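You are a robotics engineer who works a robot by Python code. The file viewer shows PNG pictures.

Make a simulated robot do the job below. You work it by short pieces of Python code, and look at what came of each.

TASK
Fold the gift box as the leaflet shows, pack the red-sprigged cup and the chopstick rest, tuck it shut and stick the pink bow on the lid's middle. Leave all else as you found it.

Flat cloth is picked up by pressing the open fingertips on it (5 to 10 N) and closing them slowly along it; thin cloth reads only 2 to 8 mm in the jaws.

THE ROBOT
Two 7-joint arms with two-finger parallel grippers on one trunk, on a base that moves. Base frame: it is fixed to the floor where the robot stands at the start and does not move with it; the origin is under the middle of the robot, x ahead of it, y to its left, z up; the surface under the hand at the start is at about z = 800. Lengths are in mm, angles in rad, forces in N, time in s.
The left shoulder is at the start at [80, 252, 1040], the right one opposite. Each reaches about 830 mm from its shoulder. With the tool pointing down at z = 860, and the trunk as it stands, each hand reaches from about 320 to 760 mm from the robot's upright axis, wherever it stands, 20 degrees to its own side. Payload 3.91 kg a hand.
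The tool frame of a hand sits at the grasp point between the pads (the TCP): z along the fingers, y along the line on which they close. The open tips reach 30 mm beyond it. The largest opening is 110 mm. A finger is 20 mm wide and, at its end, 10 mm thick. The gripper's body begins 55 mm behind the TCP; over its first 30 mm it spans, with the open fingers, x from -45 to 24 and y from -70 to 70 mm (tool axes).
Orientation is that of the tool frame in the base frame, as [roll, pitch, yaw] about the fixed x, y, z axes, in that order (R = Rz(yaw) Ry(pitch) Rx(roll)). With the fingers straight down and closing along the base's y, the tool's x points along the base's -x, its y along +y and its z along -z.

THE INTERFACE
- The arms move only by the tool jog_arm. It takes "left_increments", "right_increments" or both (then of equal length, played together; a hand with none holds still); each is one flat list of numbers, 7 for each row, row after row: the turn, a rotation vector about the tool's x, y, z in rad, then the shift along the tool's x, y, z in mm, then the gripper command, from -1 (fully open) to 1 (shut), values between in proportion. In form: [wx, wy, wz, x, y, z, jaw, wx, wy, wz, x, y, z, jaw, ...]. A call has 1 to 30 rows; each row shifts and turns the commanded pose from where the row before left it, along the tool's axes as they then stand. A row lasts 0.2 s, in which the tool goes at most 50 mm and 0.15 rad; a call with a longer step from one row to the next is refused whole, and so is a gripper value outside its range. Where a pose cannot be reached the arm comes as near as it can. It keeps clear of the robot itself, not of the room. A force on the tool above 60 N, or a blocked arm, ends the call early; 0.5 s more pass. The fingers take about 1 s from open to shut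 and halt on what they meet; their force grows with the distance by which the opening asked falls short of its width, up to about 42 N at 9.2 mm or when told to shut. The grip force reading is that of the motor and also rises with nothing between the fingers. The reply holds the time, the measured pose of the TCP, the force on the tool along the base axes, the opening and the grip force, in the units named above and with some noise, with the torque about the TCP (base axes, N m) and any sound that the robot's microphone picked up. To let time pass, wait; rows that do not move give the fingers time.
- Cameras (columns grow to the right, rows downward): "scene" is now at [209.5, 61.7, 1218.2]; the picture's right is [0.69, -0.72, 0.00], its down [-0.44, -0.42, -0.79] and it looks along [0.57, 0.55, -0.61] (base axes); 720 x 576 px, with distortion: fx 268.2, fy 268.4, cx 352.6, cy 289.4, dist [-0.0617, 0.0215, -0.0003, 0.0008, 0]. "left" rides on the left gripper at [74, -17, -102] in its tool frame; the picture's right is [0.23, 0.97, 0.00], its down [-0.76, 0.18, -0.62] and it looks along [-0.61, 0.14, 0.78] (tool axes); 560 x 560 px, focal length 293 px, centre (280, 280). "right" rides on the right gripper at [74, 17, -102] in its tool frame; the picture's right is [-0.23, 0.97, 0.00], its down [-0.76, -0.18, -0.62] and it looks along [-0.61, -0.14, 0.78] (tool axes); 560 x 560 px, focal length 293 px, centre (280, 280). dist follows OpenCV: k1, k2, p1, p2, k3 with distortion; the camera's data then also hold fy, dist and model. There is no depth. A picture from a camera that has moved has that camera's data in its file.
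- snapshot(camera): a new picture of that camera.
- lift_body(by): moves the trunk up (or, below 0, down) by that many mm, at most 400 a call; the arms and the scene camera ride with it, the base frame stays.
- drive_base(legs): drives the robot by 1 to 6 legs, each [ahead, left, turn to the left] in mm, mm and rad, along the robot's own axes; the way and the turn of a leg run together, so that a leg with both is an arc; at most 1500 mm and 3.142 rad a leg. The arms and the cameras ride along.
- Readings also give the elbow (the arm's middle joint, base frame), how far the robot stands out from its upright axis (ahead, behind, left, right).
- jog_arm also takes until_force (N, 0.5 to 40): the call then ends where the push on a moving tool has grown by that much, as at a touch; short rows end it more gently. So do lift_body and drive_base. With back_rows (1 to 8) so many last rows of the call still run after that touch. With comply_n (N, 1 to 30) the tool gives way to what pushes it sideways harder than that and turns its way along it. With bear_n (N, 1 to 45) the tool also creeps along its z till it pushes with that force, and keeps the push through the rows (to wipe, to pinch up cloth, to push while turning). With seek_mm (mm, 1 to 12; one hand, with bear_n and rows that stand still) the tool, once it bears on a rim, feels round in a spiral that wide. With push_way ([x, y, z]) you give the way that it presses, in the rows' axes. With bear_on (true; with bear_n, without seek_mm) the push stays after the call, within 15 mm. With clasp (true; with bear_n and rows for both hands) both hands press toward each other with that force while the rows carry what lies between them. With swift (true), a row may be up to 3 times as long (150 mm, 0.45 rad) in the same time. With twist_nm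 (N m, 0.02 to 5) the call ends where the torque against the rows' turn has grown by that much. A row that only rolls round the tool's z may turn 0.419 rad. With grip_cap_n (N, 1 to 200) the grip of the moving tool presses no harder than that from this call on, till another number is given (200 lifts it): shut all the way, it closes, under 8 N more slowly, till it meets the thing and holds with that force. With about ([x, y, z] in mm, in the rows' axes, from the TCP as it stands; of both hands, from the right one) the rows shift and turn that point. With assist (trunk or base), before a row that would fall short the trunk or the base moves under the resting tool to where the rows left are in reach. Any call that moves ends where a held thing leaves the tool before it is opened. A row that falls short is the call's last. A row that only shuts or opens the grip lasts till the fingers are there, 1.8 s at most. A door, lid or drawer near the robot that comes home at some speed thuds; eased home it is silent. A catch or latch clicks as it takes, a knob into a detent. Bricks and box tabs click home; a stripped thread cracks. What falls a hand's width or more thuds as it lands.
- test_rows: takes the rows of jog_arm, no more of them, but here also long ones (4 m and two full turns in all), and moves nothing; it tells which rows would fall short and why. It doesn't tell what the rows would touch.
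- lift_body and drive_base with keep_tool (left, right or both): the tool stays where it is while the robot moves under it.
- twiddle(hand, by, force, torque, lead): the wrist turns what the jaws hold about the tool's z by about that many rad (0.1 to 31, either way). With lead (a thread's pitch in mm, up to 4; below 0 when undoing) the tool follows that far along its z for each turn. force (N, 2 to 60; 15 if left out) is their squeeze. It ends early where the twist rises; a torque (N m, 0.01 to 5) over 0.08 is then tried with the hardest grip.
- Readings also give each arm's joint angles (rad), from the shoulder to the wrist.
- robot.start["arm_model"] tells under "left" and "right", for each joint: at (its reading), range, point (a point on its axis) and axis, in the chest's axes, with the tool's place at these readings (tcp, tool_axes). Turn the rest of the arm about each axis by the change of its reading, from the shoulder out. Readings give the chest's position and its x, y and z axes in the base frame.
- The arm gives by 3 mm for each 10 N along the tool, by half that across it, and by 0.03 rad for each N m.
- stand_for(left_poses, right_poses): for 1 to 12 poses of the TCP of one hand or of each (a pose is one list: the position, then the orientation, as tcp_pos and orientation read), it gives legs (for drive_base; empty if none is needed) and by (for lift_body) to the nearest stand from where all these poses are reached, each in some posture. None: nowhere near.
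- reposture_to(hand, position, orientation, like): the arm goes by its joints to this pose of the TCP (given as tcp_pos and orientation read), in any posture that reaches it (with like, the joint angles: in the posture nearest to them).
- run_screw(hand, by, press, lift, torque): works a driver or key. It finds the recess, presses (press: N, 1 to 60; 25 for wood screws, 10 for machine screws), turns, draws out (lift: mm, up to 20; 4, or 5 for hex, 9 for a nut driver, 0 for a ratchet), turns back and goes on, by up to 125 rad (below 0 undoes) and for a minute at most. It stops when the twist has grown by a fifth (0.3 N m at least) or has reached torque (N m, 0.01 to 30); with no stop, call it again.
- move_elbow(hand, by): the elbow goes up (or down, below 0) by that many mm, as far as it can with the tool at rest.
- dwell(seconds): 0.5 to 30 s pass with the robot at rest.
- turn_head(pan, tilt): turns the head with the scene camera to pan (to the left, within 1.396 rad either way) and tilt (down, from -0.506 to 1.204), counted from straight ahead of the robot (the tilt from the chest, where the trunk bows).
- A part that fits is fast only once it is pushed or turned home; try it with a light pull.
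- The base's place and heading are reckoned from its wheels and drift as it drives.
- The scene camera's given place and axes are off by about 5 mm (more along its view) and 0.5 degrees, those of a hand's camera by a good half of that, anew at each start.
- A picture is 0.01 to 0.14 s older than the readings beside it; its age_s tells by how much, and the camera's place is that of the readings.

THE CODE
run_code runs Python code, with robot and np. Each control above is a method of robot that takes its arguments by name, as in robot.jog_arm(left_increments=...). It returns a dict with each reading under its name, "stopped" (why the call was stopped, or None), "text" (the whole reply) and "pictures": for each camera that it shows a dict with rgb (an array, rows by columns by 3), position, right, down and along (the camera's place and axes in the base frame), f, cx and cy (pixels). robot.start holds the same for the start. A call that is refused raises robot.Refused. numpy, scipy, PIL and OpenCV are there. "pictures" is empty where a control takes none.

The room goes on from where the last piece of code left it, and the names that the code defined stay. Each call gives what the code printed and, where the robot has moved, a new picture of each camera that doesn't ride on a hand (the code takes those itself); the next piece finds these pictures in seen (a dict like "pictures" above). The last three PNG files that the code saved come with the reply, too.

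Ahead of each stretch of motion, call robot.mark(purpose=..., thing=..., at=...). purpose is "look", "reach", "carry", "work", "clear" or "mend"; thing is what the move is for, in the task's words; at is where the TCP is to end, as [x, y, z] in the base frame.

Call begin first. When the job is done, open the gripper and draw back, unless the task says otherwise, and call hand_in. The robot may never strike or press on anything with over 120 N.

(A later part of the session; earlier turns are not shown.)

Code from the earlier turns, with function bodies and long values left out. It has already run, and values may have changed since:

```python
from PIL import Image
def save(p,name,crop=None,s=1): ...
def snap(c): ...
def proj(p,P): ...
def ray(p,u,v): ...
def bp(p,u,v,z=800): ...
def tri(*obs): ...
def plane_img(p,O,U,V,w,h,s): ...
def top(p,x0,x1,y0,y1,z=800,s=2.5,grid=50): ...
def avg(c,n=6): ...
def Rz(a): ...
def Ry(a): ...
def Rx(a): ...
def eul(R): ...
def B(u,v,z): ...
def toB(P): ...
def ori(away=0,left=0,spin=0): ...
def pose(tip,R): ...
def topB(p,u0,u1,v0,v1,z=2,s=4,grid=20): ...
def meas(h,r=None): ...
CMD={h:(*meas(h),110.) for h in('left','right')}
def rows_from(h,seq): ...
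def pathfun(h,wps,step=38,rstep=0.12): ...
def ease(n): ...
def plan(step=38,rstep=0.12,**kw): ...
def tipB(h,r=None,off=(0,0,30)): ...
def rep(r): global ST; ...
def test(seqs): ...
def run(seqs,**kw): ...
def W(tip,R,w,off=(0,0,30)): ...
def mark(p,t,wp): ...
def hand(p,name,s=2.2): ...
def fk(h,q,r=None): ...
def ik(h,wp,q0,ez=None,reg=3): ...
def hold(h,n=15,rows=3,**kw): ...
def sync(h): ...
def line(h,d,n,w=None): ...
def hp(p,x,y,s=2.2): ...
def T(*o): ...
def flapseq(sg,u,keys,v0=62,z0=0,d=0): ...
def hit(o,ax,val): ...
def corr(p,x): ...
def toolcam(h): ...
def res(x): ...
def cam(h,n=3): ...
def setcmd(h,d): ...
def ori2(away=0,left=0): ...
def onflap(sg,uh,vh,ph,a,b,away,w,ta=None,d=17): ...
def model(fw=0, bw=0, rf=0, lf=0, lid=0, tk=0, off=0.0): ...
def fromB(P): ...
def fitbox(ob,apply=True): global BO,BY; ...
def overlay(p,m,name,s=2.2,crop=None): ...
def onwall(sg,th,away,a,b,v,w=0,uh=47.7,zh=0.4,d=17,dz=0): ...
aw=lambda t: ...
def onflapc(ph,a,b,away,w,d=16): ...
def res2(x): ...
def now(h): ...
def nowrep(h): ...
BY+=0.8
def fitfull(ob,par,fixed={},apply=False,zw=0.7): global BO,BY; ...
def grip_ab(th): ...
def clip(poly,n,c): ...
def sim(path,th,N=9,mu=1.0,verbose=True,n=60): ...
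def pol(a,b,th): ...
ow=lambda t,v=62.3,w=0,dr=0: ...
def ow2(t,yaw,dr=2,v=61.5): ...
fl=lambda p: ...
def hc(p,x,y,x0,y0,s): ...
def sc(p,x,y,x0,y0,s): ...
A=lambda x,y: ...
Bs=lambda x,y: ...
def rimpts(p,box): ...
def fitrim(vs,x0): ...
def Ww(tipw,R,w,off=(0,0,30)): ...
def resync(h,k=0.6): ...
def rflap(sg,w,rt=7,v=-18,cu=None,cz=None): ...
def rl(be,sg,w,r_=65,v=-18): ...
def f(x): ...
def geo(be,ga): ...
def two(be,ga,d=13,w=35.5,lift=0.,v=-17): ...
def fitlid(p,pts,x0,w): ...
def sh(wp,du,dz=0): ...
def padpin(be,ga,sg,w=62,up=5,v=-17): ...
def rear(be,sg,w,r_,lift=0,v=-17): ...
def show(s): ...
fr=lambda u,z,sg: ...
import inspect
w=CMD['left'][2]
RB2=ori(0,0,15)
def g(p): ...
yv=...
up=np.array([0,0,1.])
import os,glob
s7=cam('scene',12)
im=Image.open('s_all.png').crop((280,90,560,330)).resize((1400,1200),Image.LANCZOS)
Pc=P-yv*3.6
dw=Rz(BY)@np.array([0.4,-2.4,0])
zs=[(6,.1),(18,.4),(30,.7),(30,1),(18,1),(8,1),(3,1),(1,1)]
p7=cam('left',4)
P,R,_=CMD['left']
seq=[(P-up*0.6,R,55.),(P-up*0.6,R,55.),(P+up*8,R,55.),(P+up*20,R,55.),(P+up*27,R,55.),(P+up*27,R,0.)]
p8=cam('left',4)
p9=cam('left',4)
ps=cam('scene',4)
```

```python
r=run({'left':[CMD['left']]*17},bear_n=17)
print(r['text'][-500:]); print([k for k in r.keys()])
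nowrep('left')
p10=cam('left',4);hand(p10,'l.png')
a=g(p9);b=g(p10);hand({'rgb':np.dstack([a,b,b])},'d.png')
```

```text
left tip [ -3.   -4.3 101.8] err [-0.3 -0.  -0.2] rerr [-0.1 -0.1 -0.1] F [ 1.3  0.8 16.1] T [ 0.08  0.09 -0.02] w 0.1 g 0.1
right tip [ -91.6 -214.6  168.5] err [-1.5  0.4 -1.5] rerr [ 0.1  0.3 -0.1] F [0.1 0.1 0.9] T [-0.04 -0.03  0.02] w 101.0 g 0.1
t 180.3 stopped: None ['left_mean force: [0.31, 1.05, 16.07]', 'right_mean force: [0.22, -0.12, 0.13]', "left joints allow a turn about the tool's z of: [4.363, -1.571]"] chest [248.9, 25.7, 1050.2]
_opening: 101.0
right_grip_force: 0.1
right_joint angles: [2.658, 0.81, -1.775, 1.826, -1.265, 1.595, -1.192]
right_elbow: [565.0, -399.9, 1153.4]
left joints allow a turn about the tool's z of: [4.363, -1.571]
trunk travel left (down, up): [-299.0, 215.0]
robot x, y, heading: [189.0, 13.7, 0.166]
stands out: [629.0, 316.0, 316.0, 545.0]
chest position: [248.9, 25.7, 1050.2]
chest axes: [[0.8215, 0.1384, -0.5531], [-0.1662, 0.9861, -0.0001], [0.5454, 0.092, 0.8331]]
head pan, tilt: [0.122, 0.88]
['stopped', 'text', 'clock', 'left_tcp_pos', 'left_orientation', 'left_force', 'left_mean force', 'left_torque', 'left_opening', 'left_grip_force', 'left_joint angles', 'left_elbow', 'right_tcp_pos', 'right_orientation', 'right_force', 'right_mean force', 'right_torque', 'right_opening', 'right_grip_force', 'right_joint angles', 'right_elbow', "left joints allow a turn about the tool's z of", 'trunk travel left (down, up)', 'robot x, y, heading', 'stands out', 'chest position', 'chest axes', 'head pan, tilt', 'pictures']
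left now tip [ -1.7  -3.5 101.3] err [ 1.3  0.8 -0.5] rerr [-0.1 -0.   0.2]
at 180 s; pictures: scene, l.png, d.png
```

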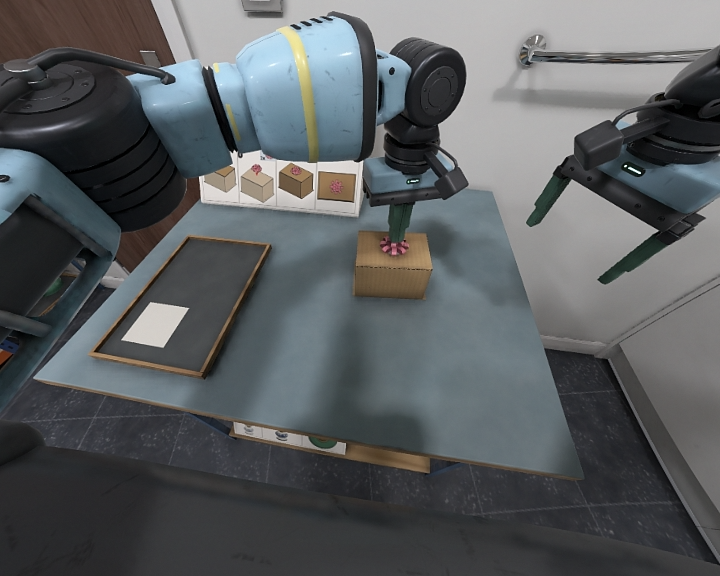

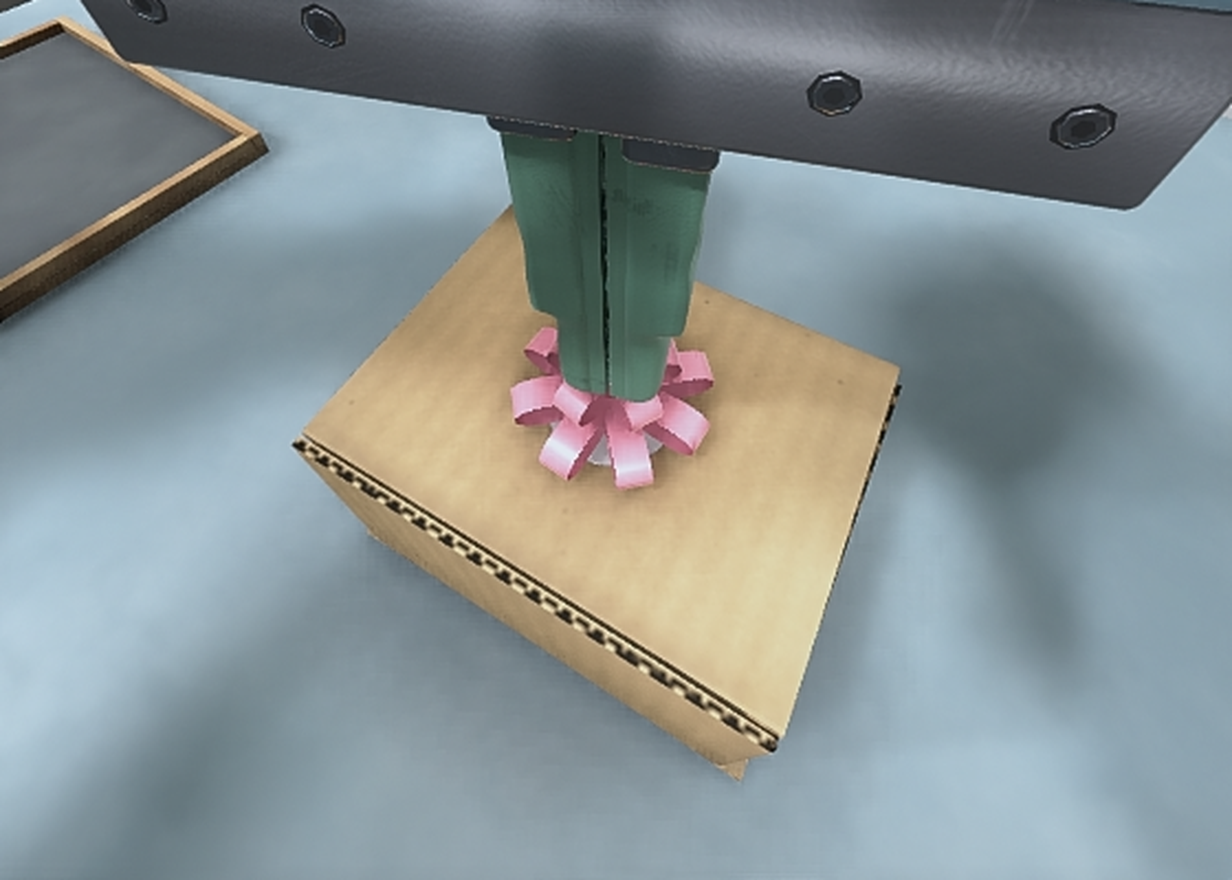

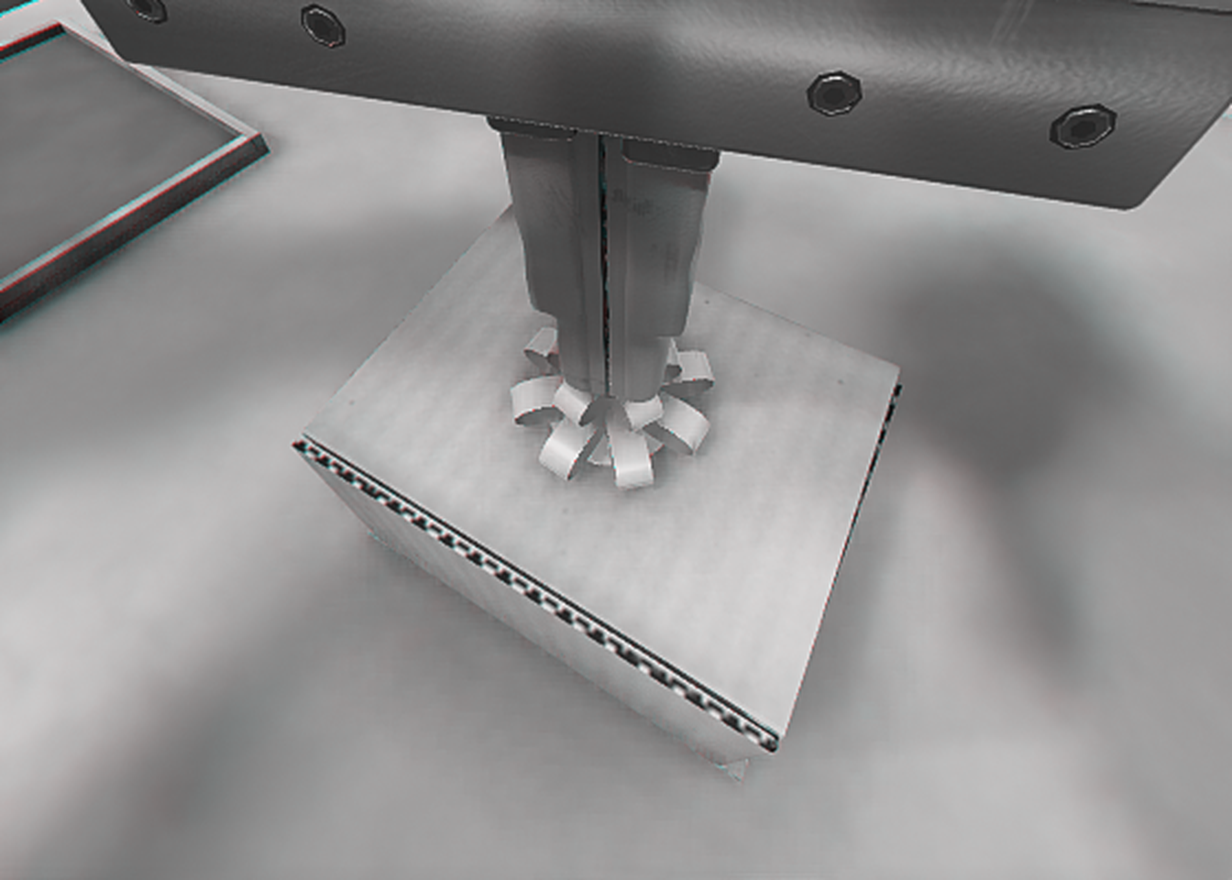

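```python
P,R,_=CMD['left']
P=P-up*9.5;CMD['left']=(P,R,0.)     # true command is ~9.5 mm deeper after the press
P1=P+up*9.5
seq=[(P+up*8,R,0.),(P1+up*7,R,0.),(P1+up*7,R,58.),(P1+up*1+yv*1,R,58.),(P1-up*9+yv*2,R,58.),(P1-up*16+yv*3,R,58.)]
r=run({'left':seq})
nowrep('left')
p11=cam('left',4);s11=cam('scene',6)
save(topB(p11,-70,70,-90,90,80,6,10),'t5.png')
```

```text
left tip [-5.  -1.4 85.6] err [-1.2 -0.1 -0.2] rerr [0.1 0.2 0.1] F [ 0.7 -0.7  0.1] T [ 0.02 -0.03  0.  ] w 57.7 g 0.1
right tip [ -90.5 -213.9  167.3] err [-0.4  1.  -2.7] rerr [ 0.1  0.3 -0.1] F [ 0.2 -0.8  0. ] T [ 0.01 -0.02  0.02] w 101.0 g 0.0
t 182.3 stopped: None ["left joints allow a turn about the tool's z of: [4.363, -1.571]"] chest [249.5, 26.5, 1048.8]
left now tip [-2.9  0.3 85.8] err [ 1.   1.6 -0. ] rerr [0.1 0.3 0.1]
at 182 s; pictures: scene, t5.png
```

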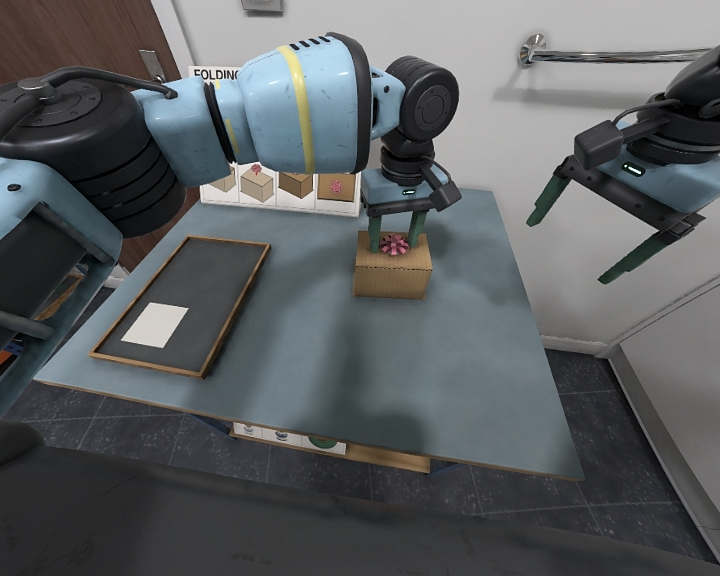

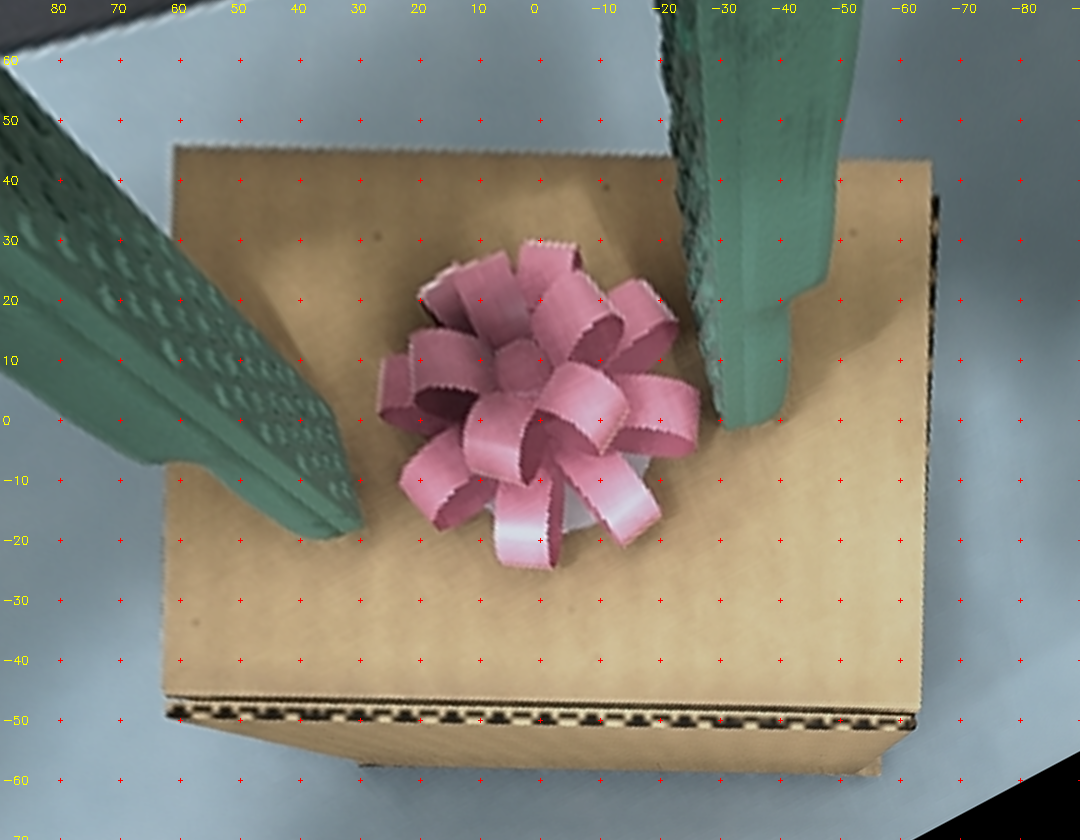

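```python
P,R,w_=CMD['left']
r=run({'left':[(P+yv*k,R,w_) for k in (2,3.3,4.4,5.4,5.4,5.4,5.4,5.4)]})
nowrep('left')
p12=cam('left',4);s12=cam('scene',6)
A=topB(p11,-70,70,-90,90,80,6,0);Bm=topB(p12,-70,70,-90,90,80,6,0)
save(topB(p12,-70,70,-90,90,80,6,10),'t6.png')
ga,gb=g({'rgb':A}),g({'rgb':Bm})
save(np.dstack([ga,gb,gb]),'t.png')
a=g(s11);b=g(s12);save({'rgb':np.dstack([a,b,b])},'d.png',(335,185,455,310),7)
```

```text
left tip [-4.5  5.5 85.1] err [ 0.7  1.6 -0.7] rerr [0.  0.1 0.1] F [0.3 0.7 0.8] T [ 0.01 -0.02  0.02] w 57.7 g 0.4
right tip [ -90.4 -213.9  167.3] err [-0.3  1.  -2.7] rerr [ 0.1  0.3 -0.1] F [-0.3 -0.5 -0.2] T [-0.02 -0.01 -0.02] w 101.0 g 0.1
t 184.0 stopped: None ['left_mean force: [0.3, -0.27, 0.04]', 'right_mean force: [-0.17, 0.11, 0.28]', "left joints allow a turn about the tool's z of: [4.363, -1.571]"] chest [249.5, 26.5, 1048.8]
left now tip [-3.7  6.6 85.5] err [ 1.6  2.8 -0.3] rerr [0.  0.2 0.1]
at 184 s; pictures: scene, t6.png, t.png, d.png
```

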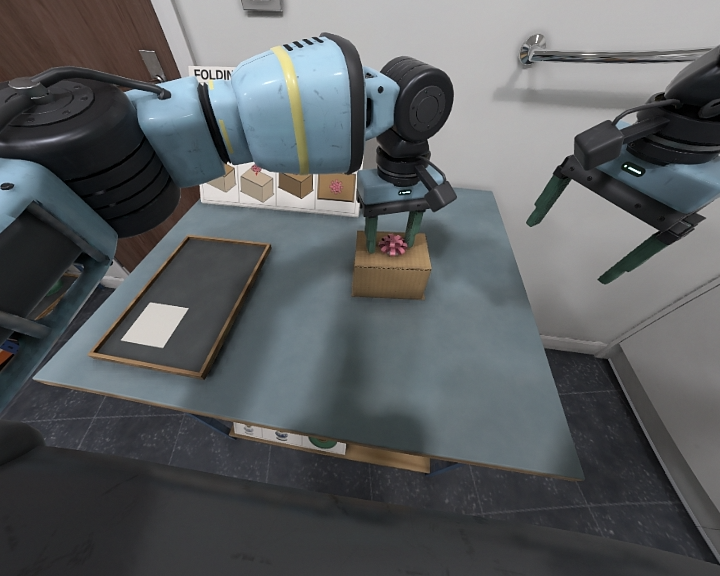

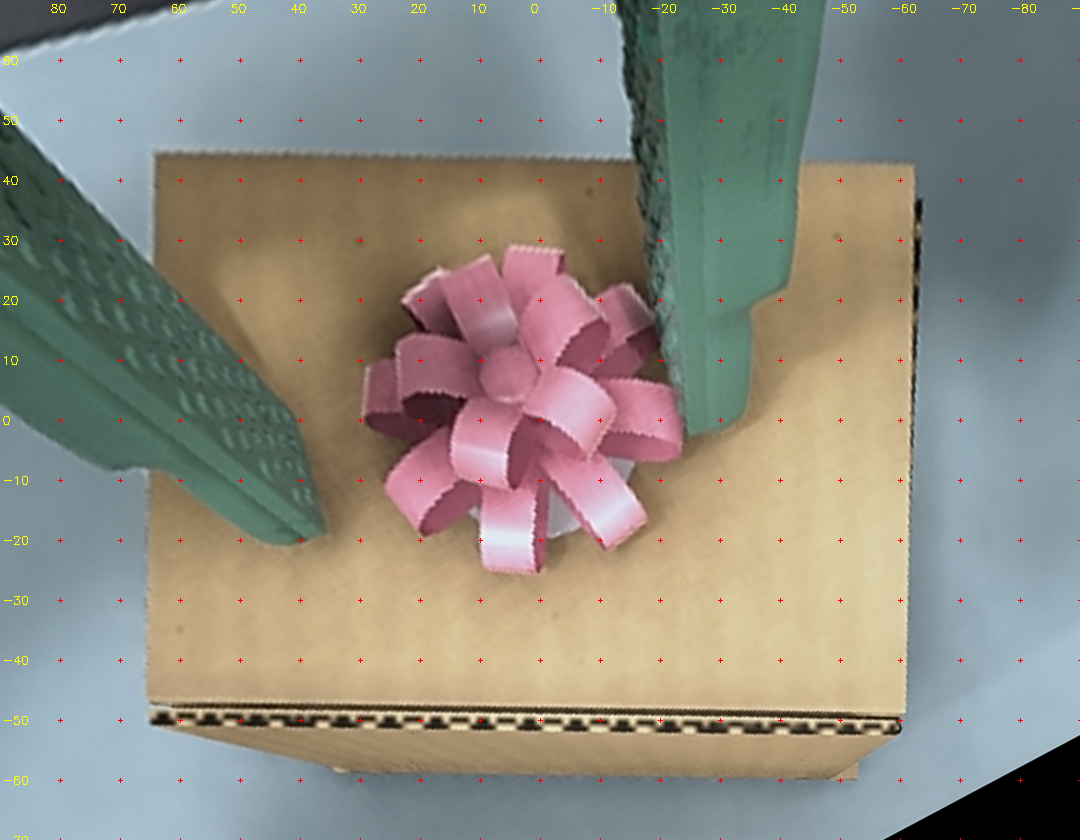

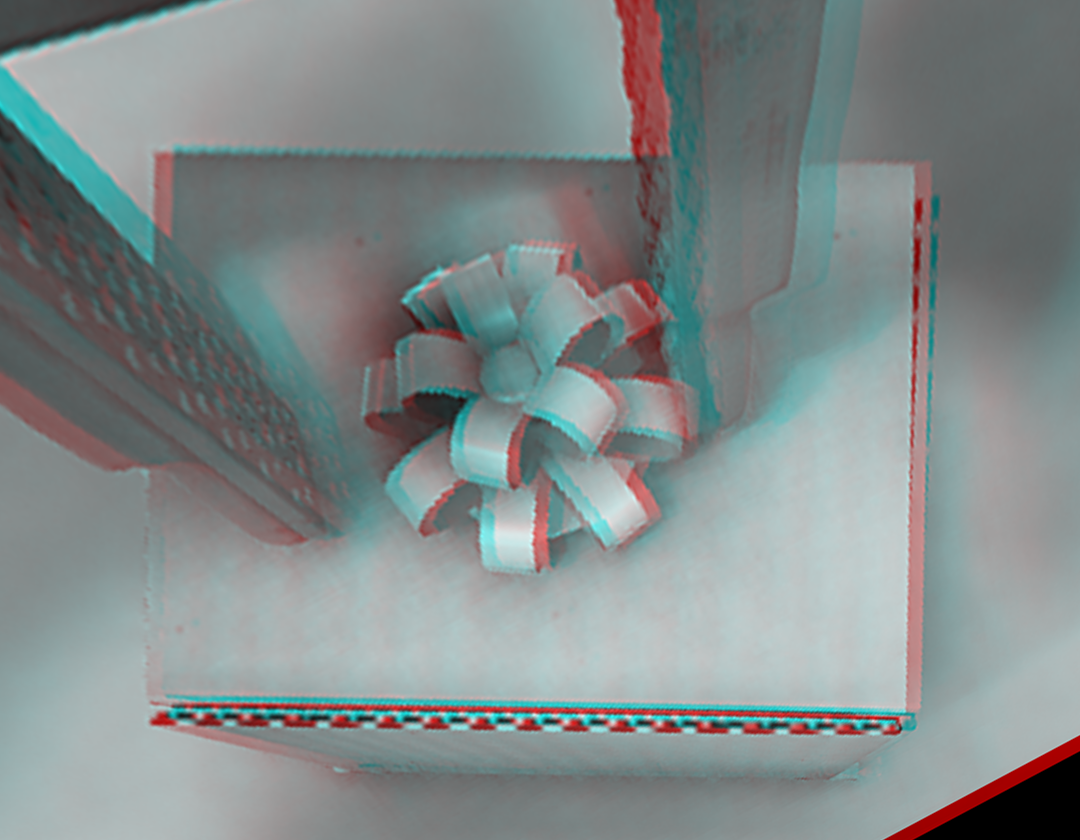

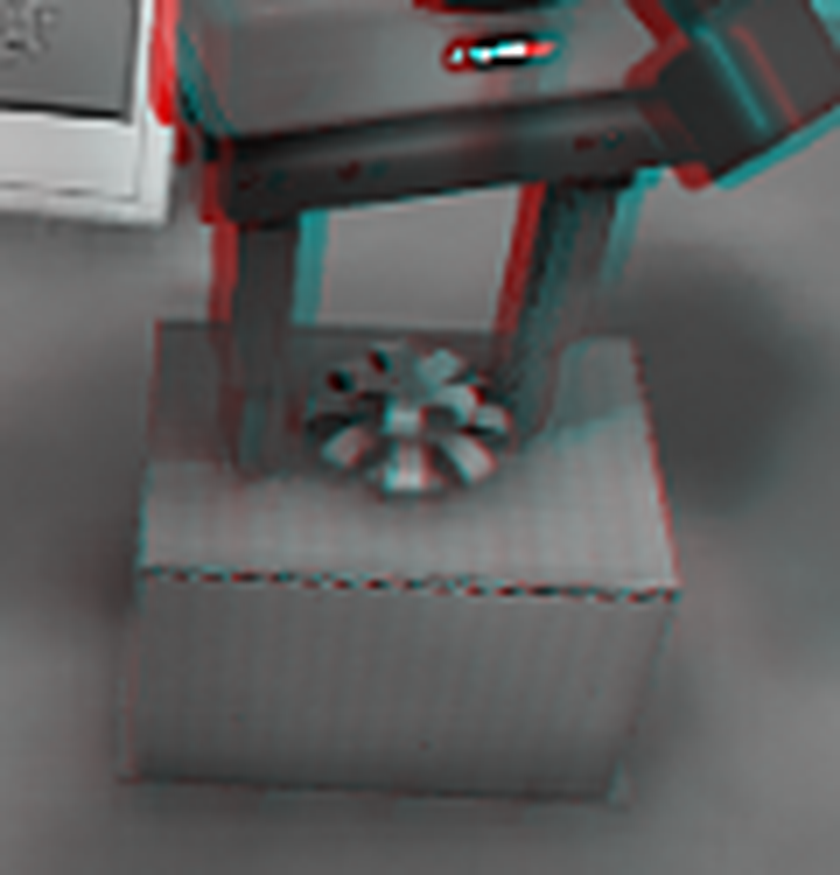

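```python
resync('left',0.6)
P,R,w_=CMD['left']
end=W((-110,170,190),ori(0,0,15),80)
mark('clear','pink bow',end)
pre=[(P-yv*3+up*1,R,72.),(P-yv*4+up*8,R,80.)]
save_cmd=CMD['left'];CMD['left']=pre[-1]
sq=plan(left=[W((-6,6,135),RB2,80),end],step=36)
CMD['left']=save_cmd
sq={'left':pre+sq['left']}
test(sq)
r=run(sq)
ps=cam('scene',8);save(ps,'s.png',(335,205,455,310),8)
pl=cam('left',4);hand(pl,'l.png')
save(topB(pl,-70,70,-90,90,80,6,10),'t.png')
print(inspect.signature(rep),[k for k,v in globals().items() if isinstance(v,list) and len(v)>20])
```

```text
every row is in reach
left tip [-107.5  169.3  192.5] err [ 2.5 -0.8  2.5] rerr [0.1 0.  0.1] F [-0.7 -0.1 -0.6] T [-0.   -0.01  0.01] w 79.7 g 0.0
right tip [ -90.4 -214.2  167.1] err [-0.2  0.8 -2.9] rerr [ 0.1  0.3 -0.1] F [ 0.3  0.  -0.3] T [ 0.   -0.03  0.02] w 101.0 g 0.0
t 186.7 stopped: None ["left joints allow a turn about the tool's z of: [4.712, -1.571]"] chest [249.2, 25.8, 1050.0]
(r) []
at 187 s; pictures: scene, s.png, l.png, t.png
```

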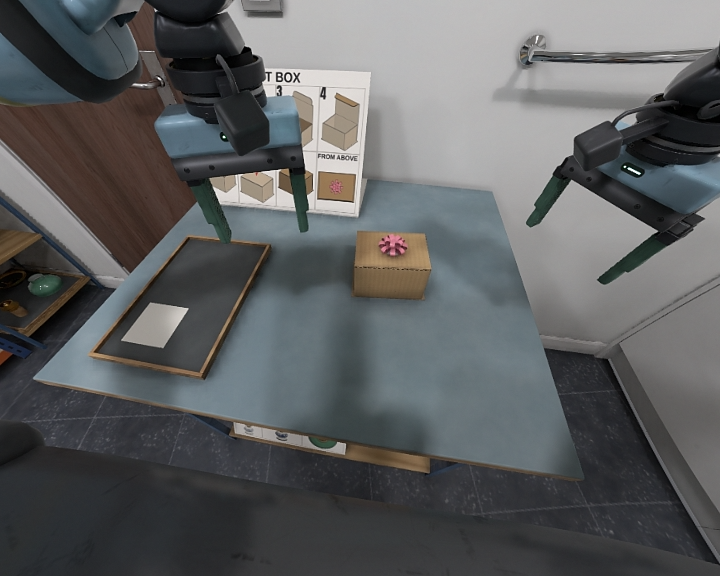

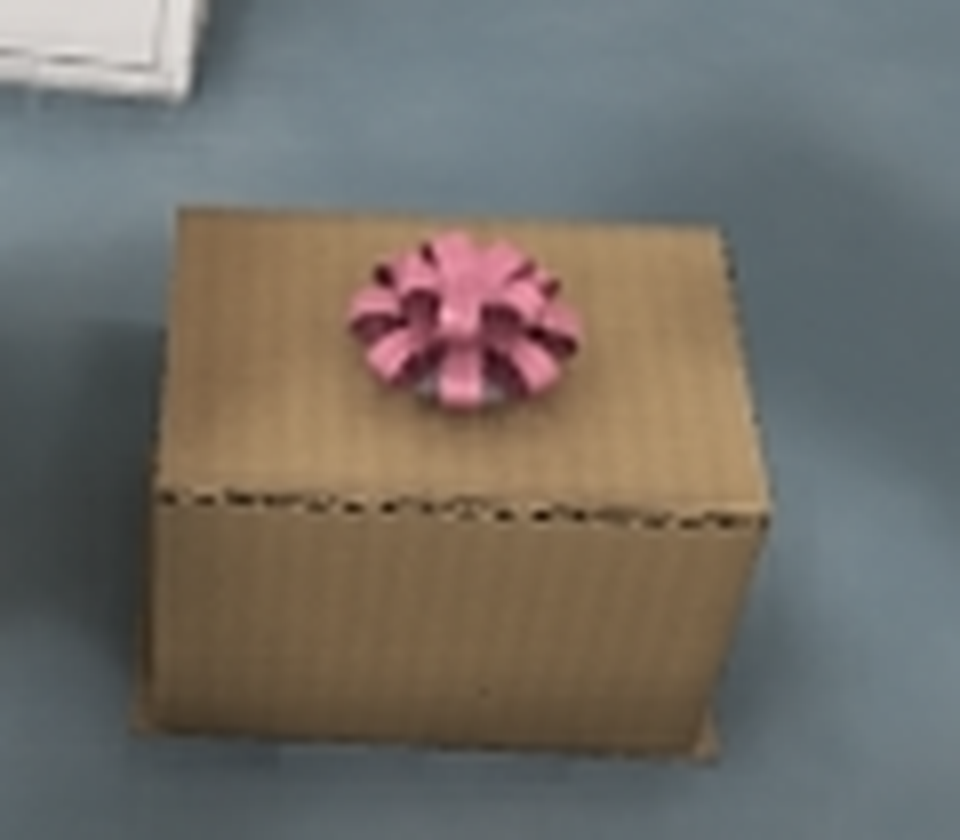

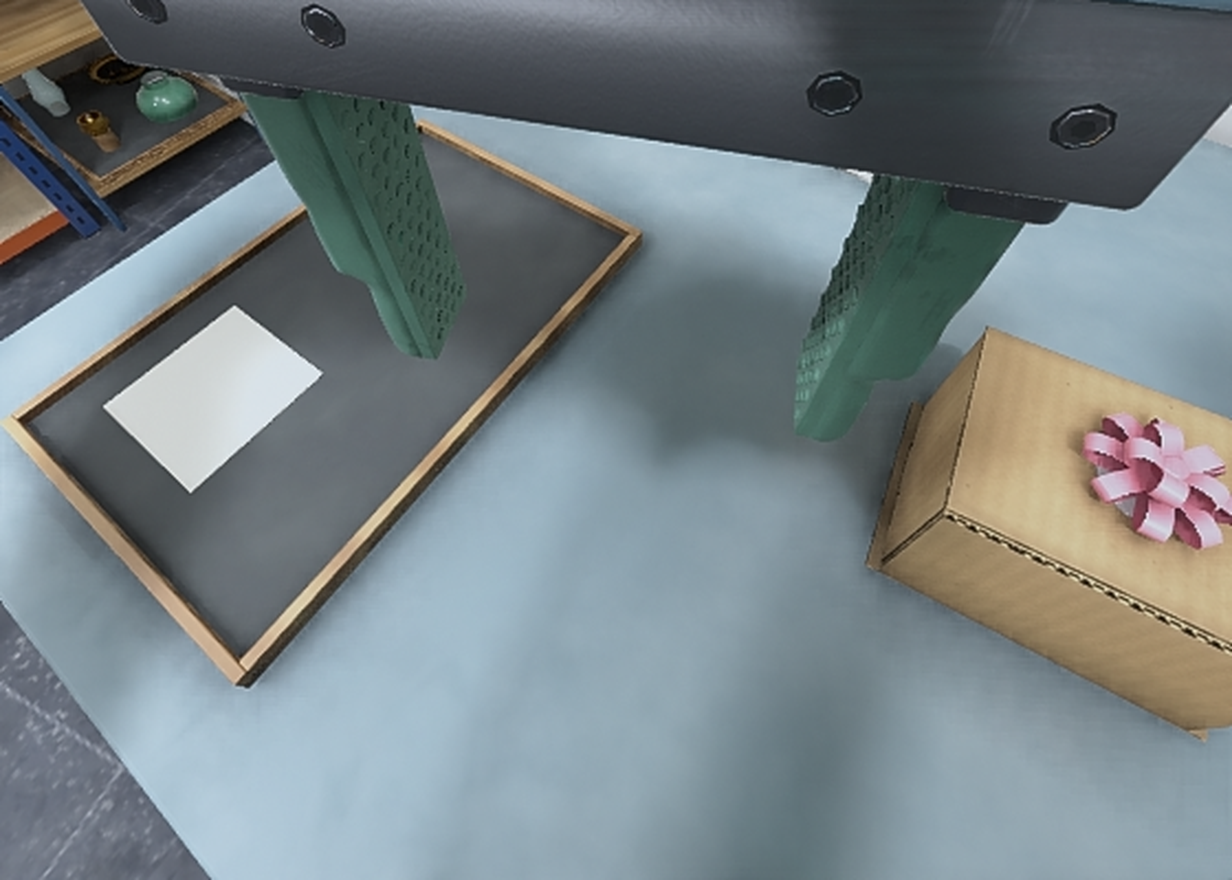

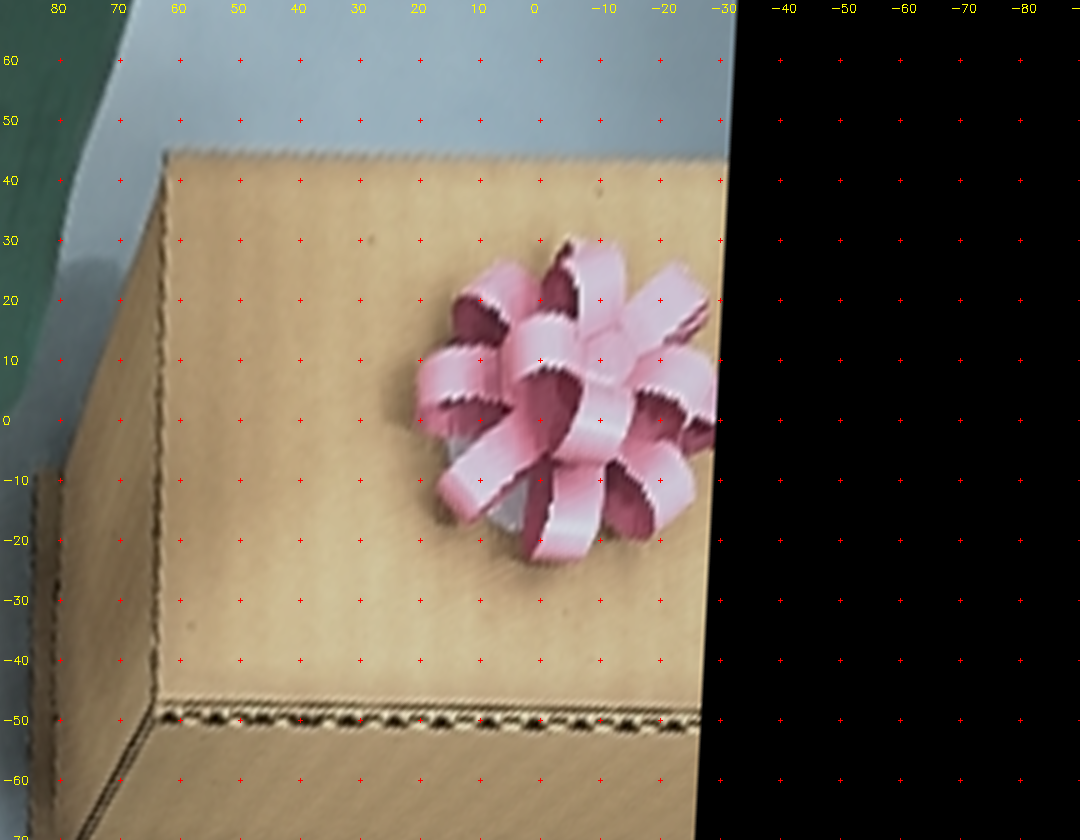

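Request:
hand_in()

```text
Handed in.
```

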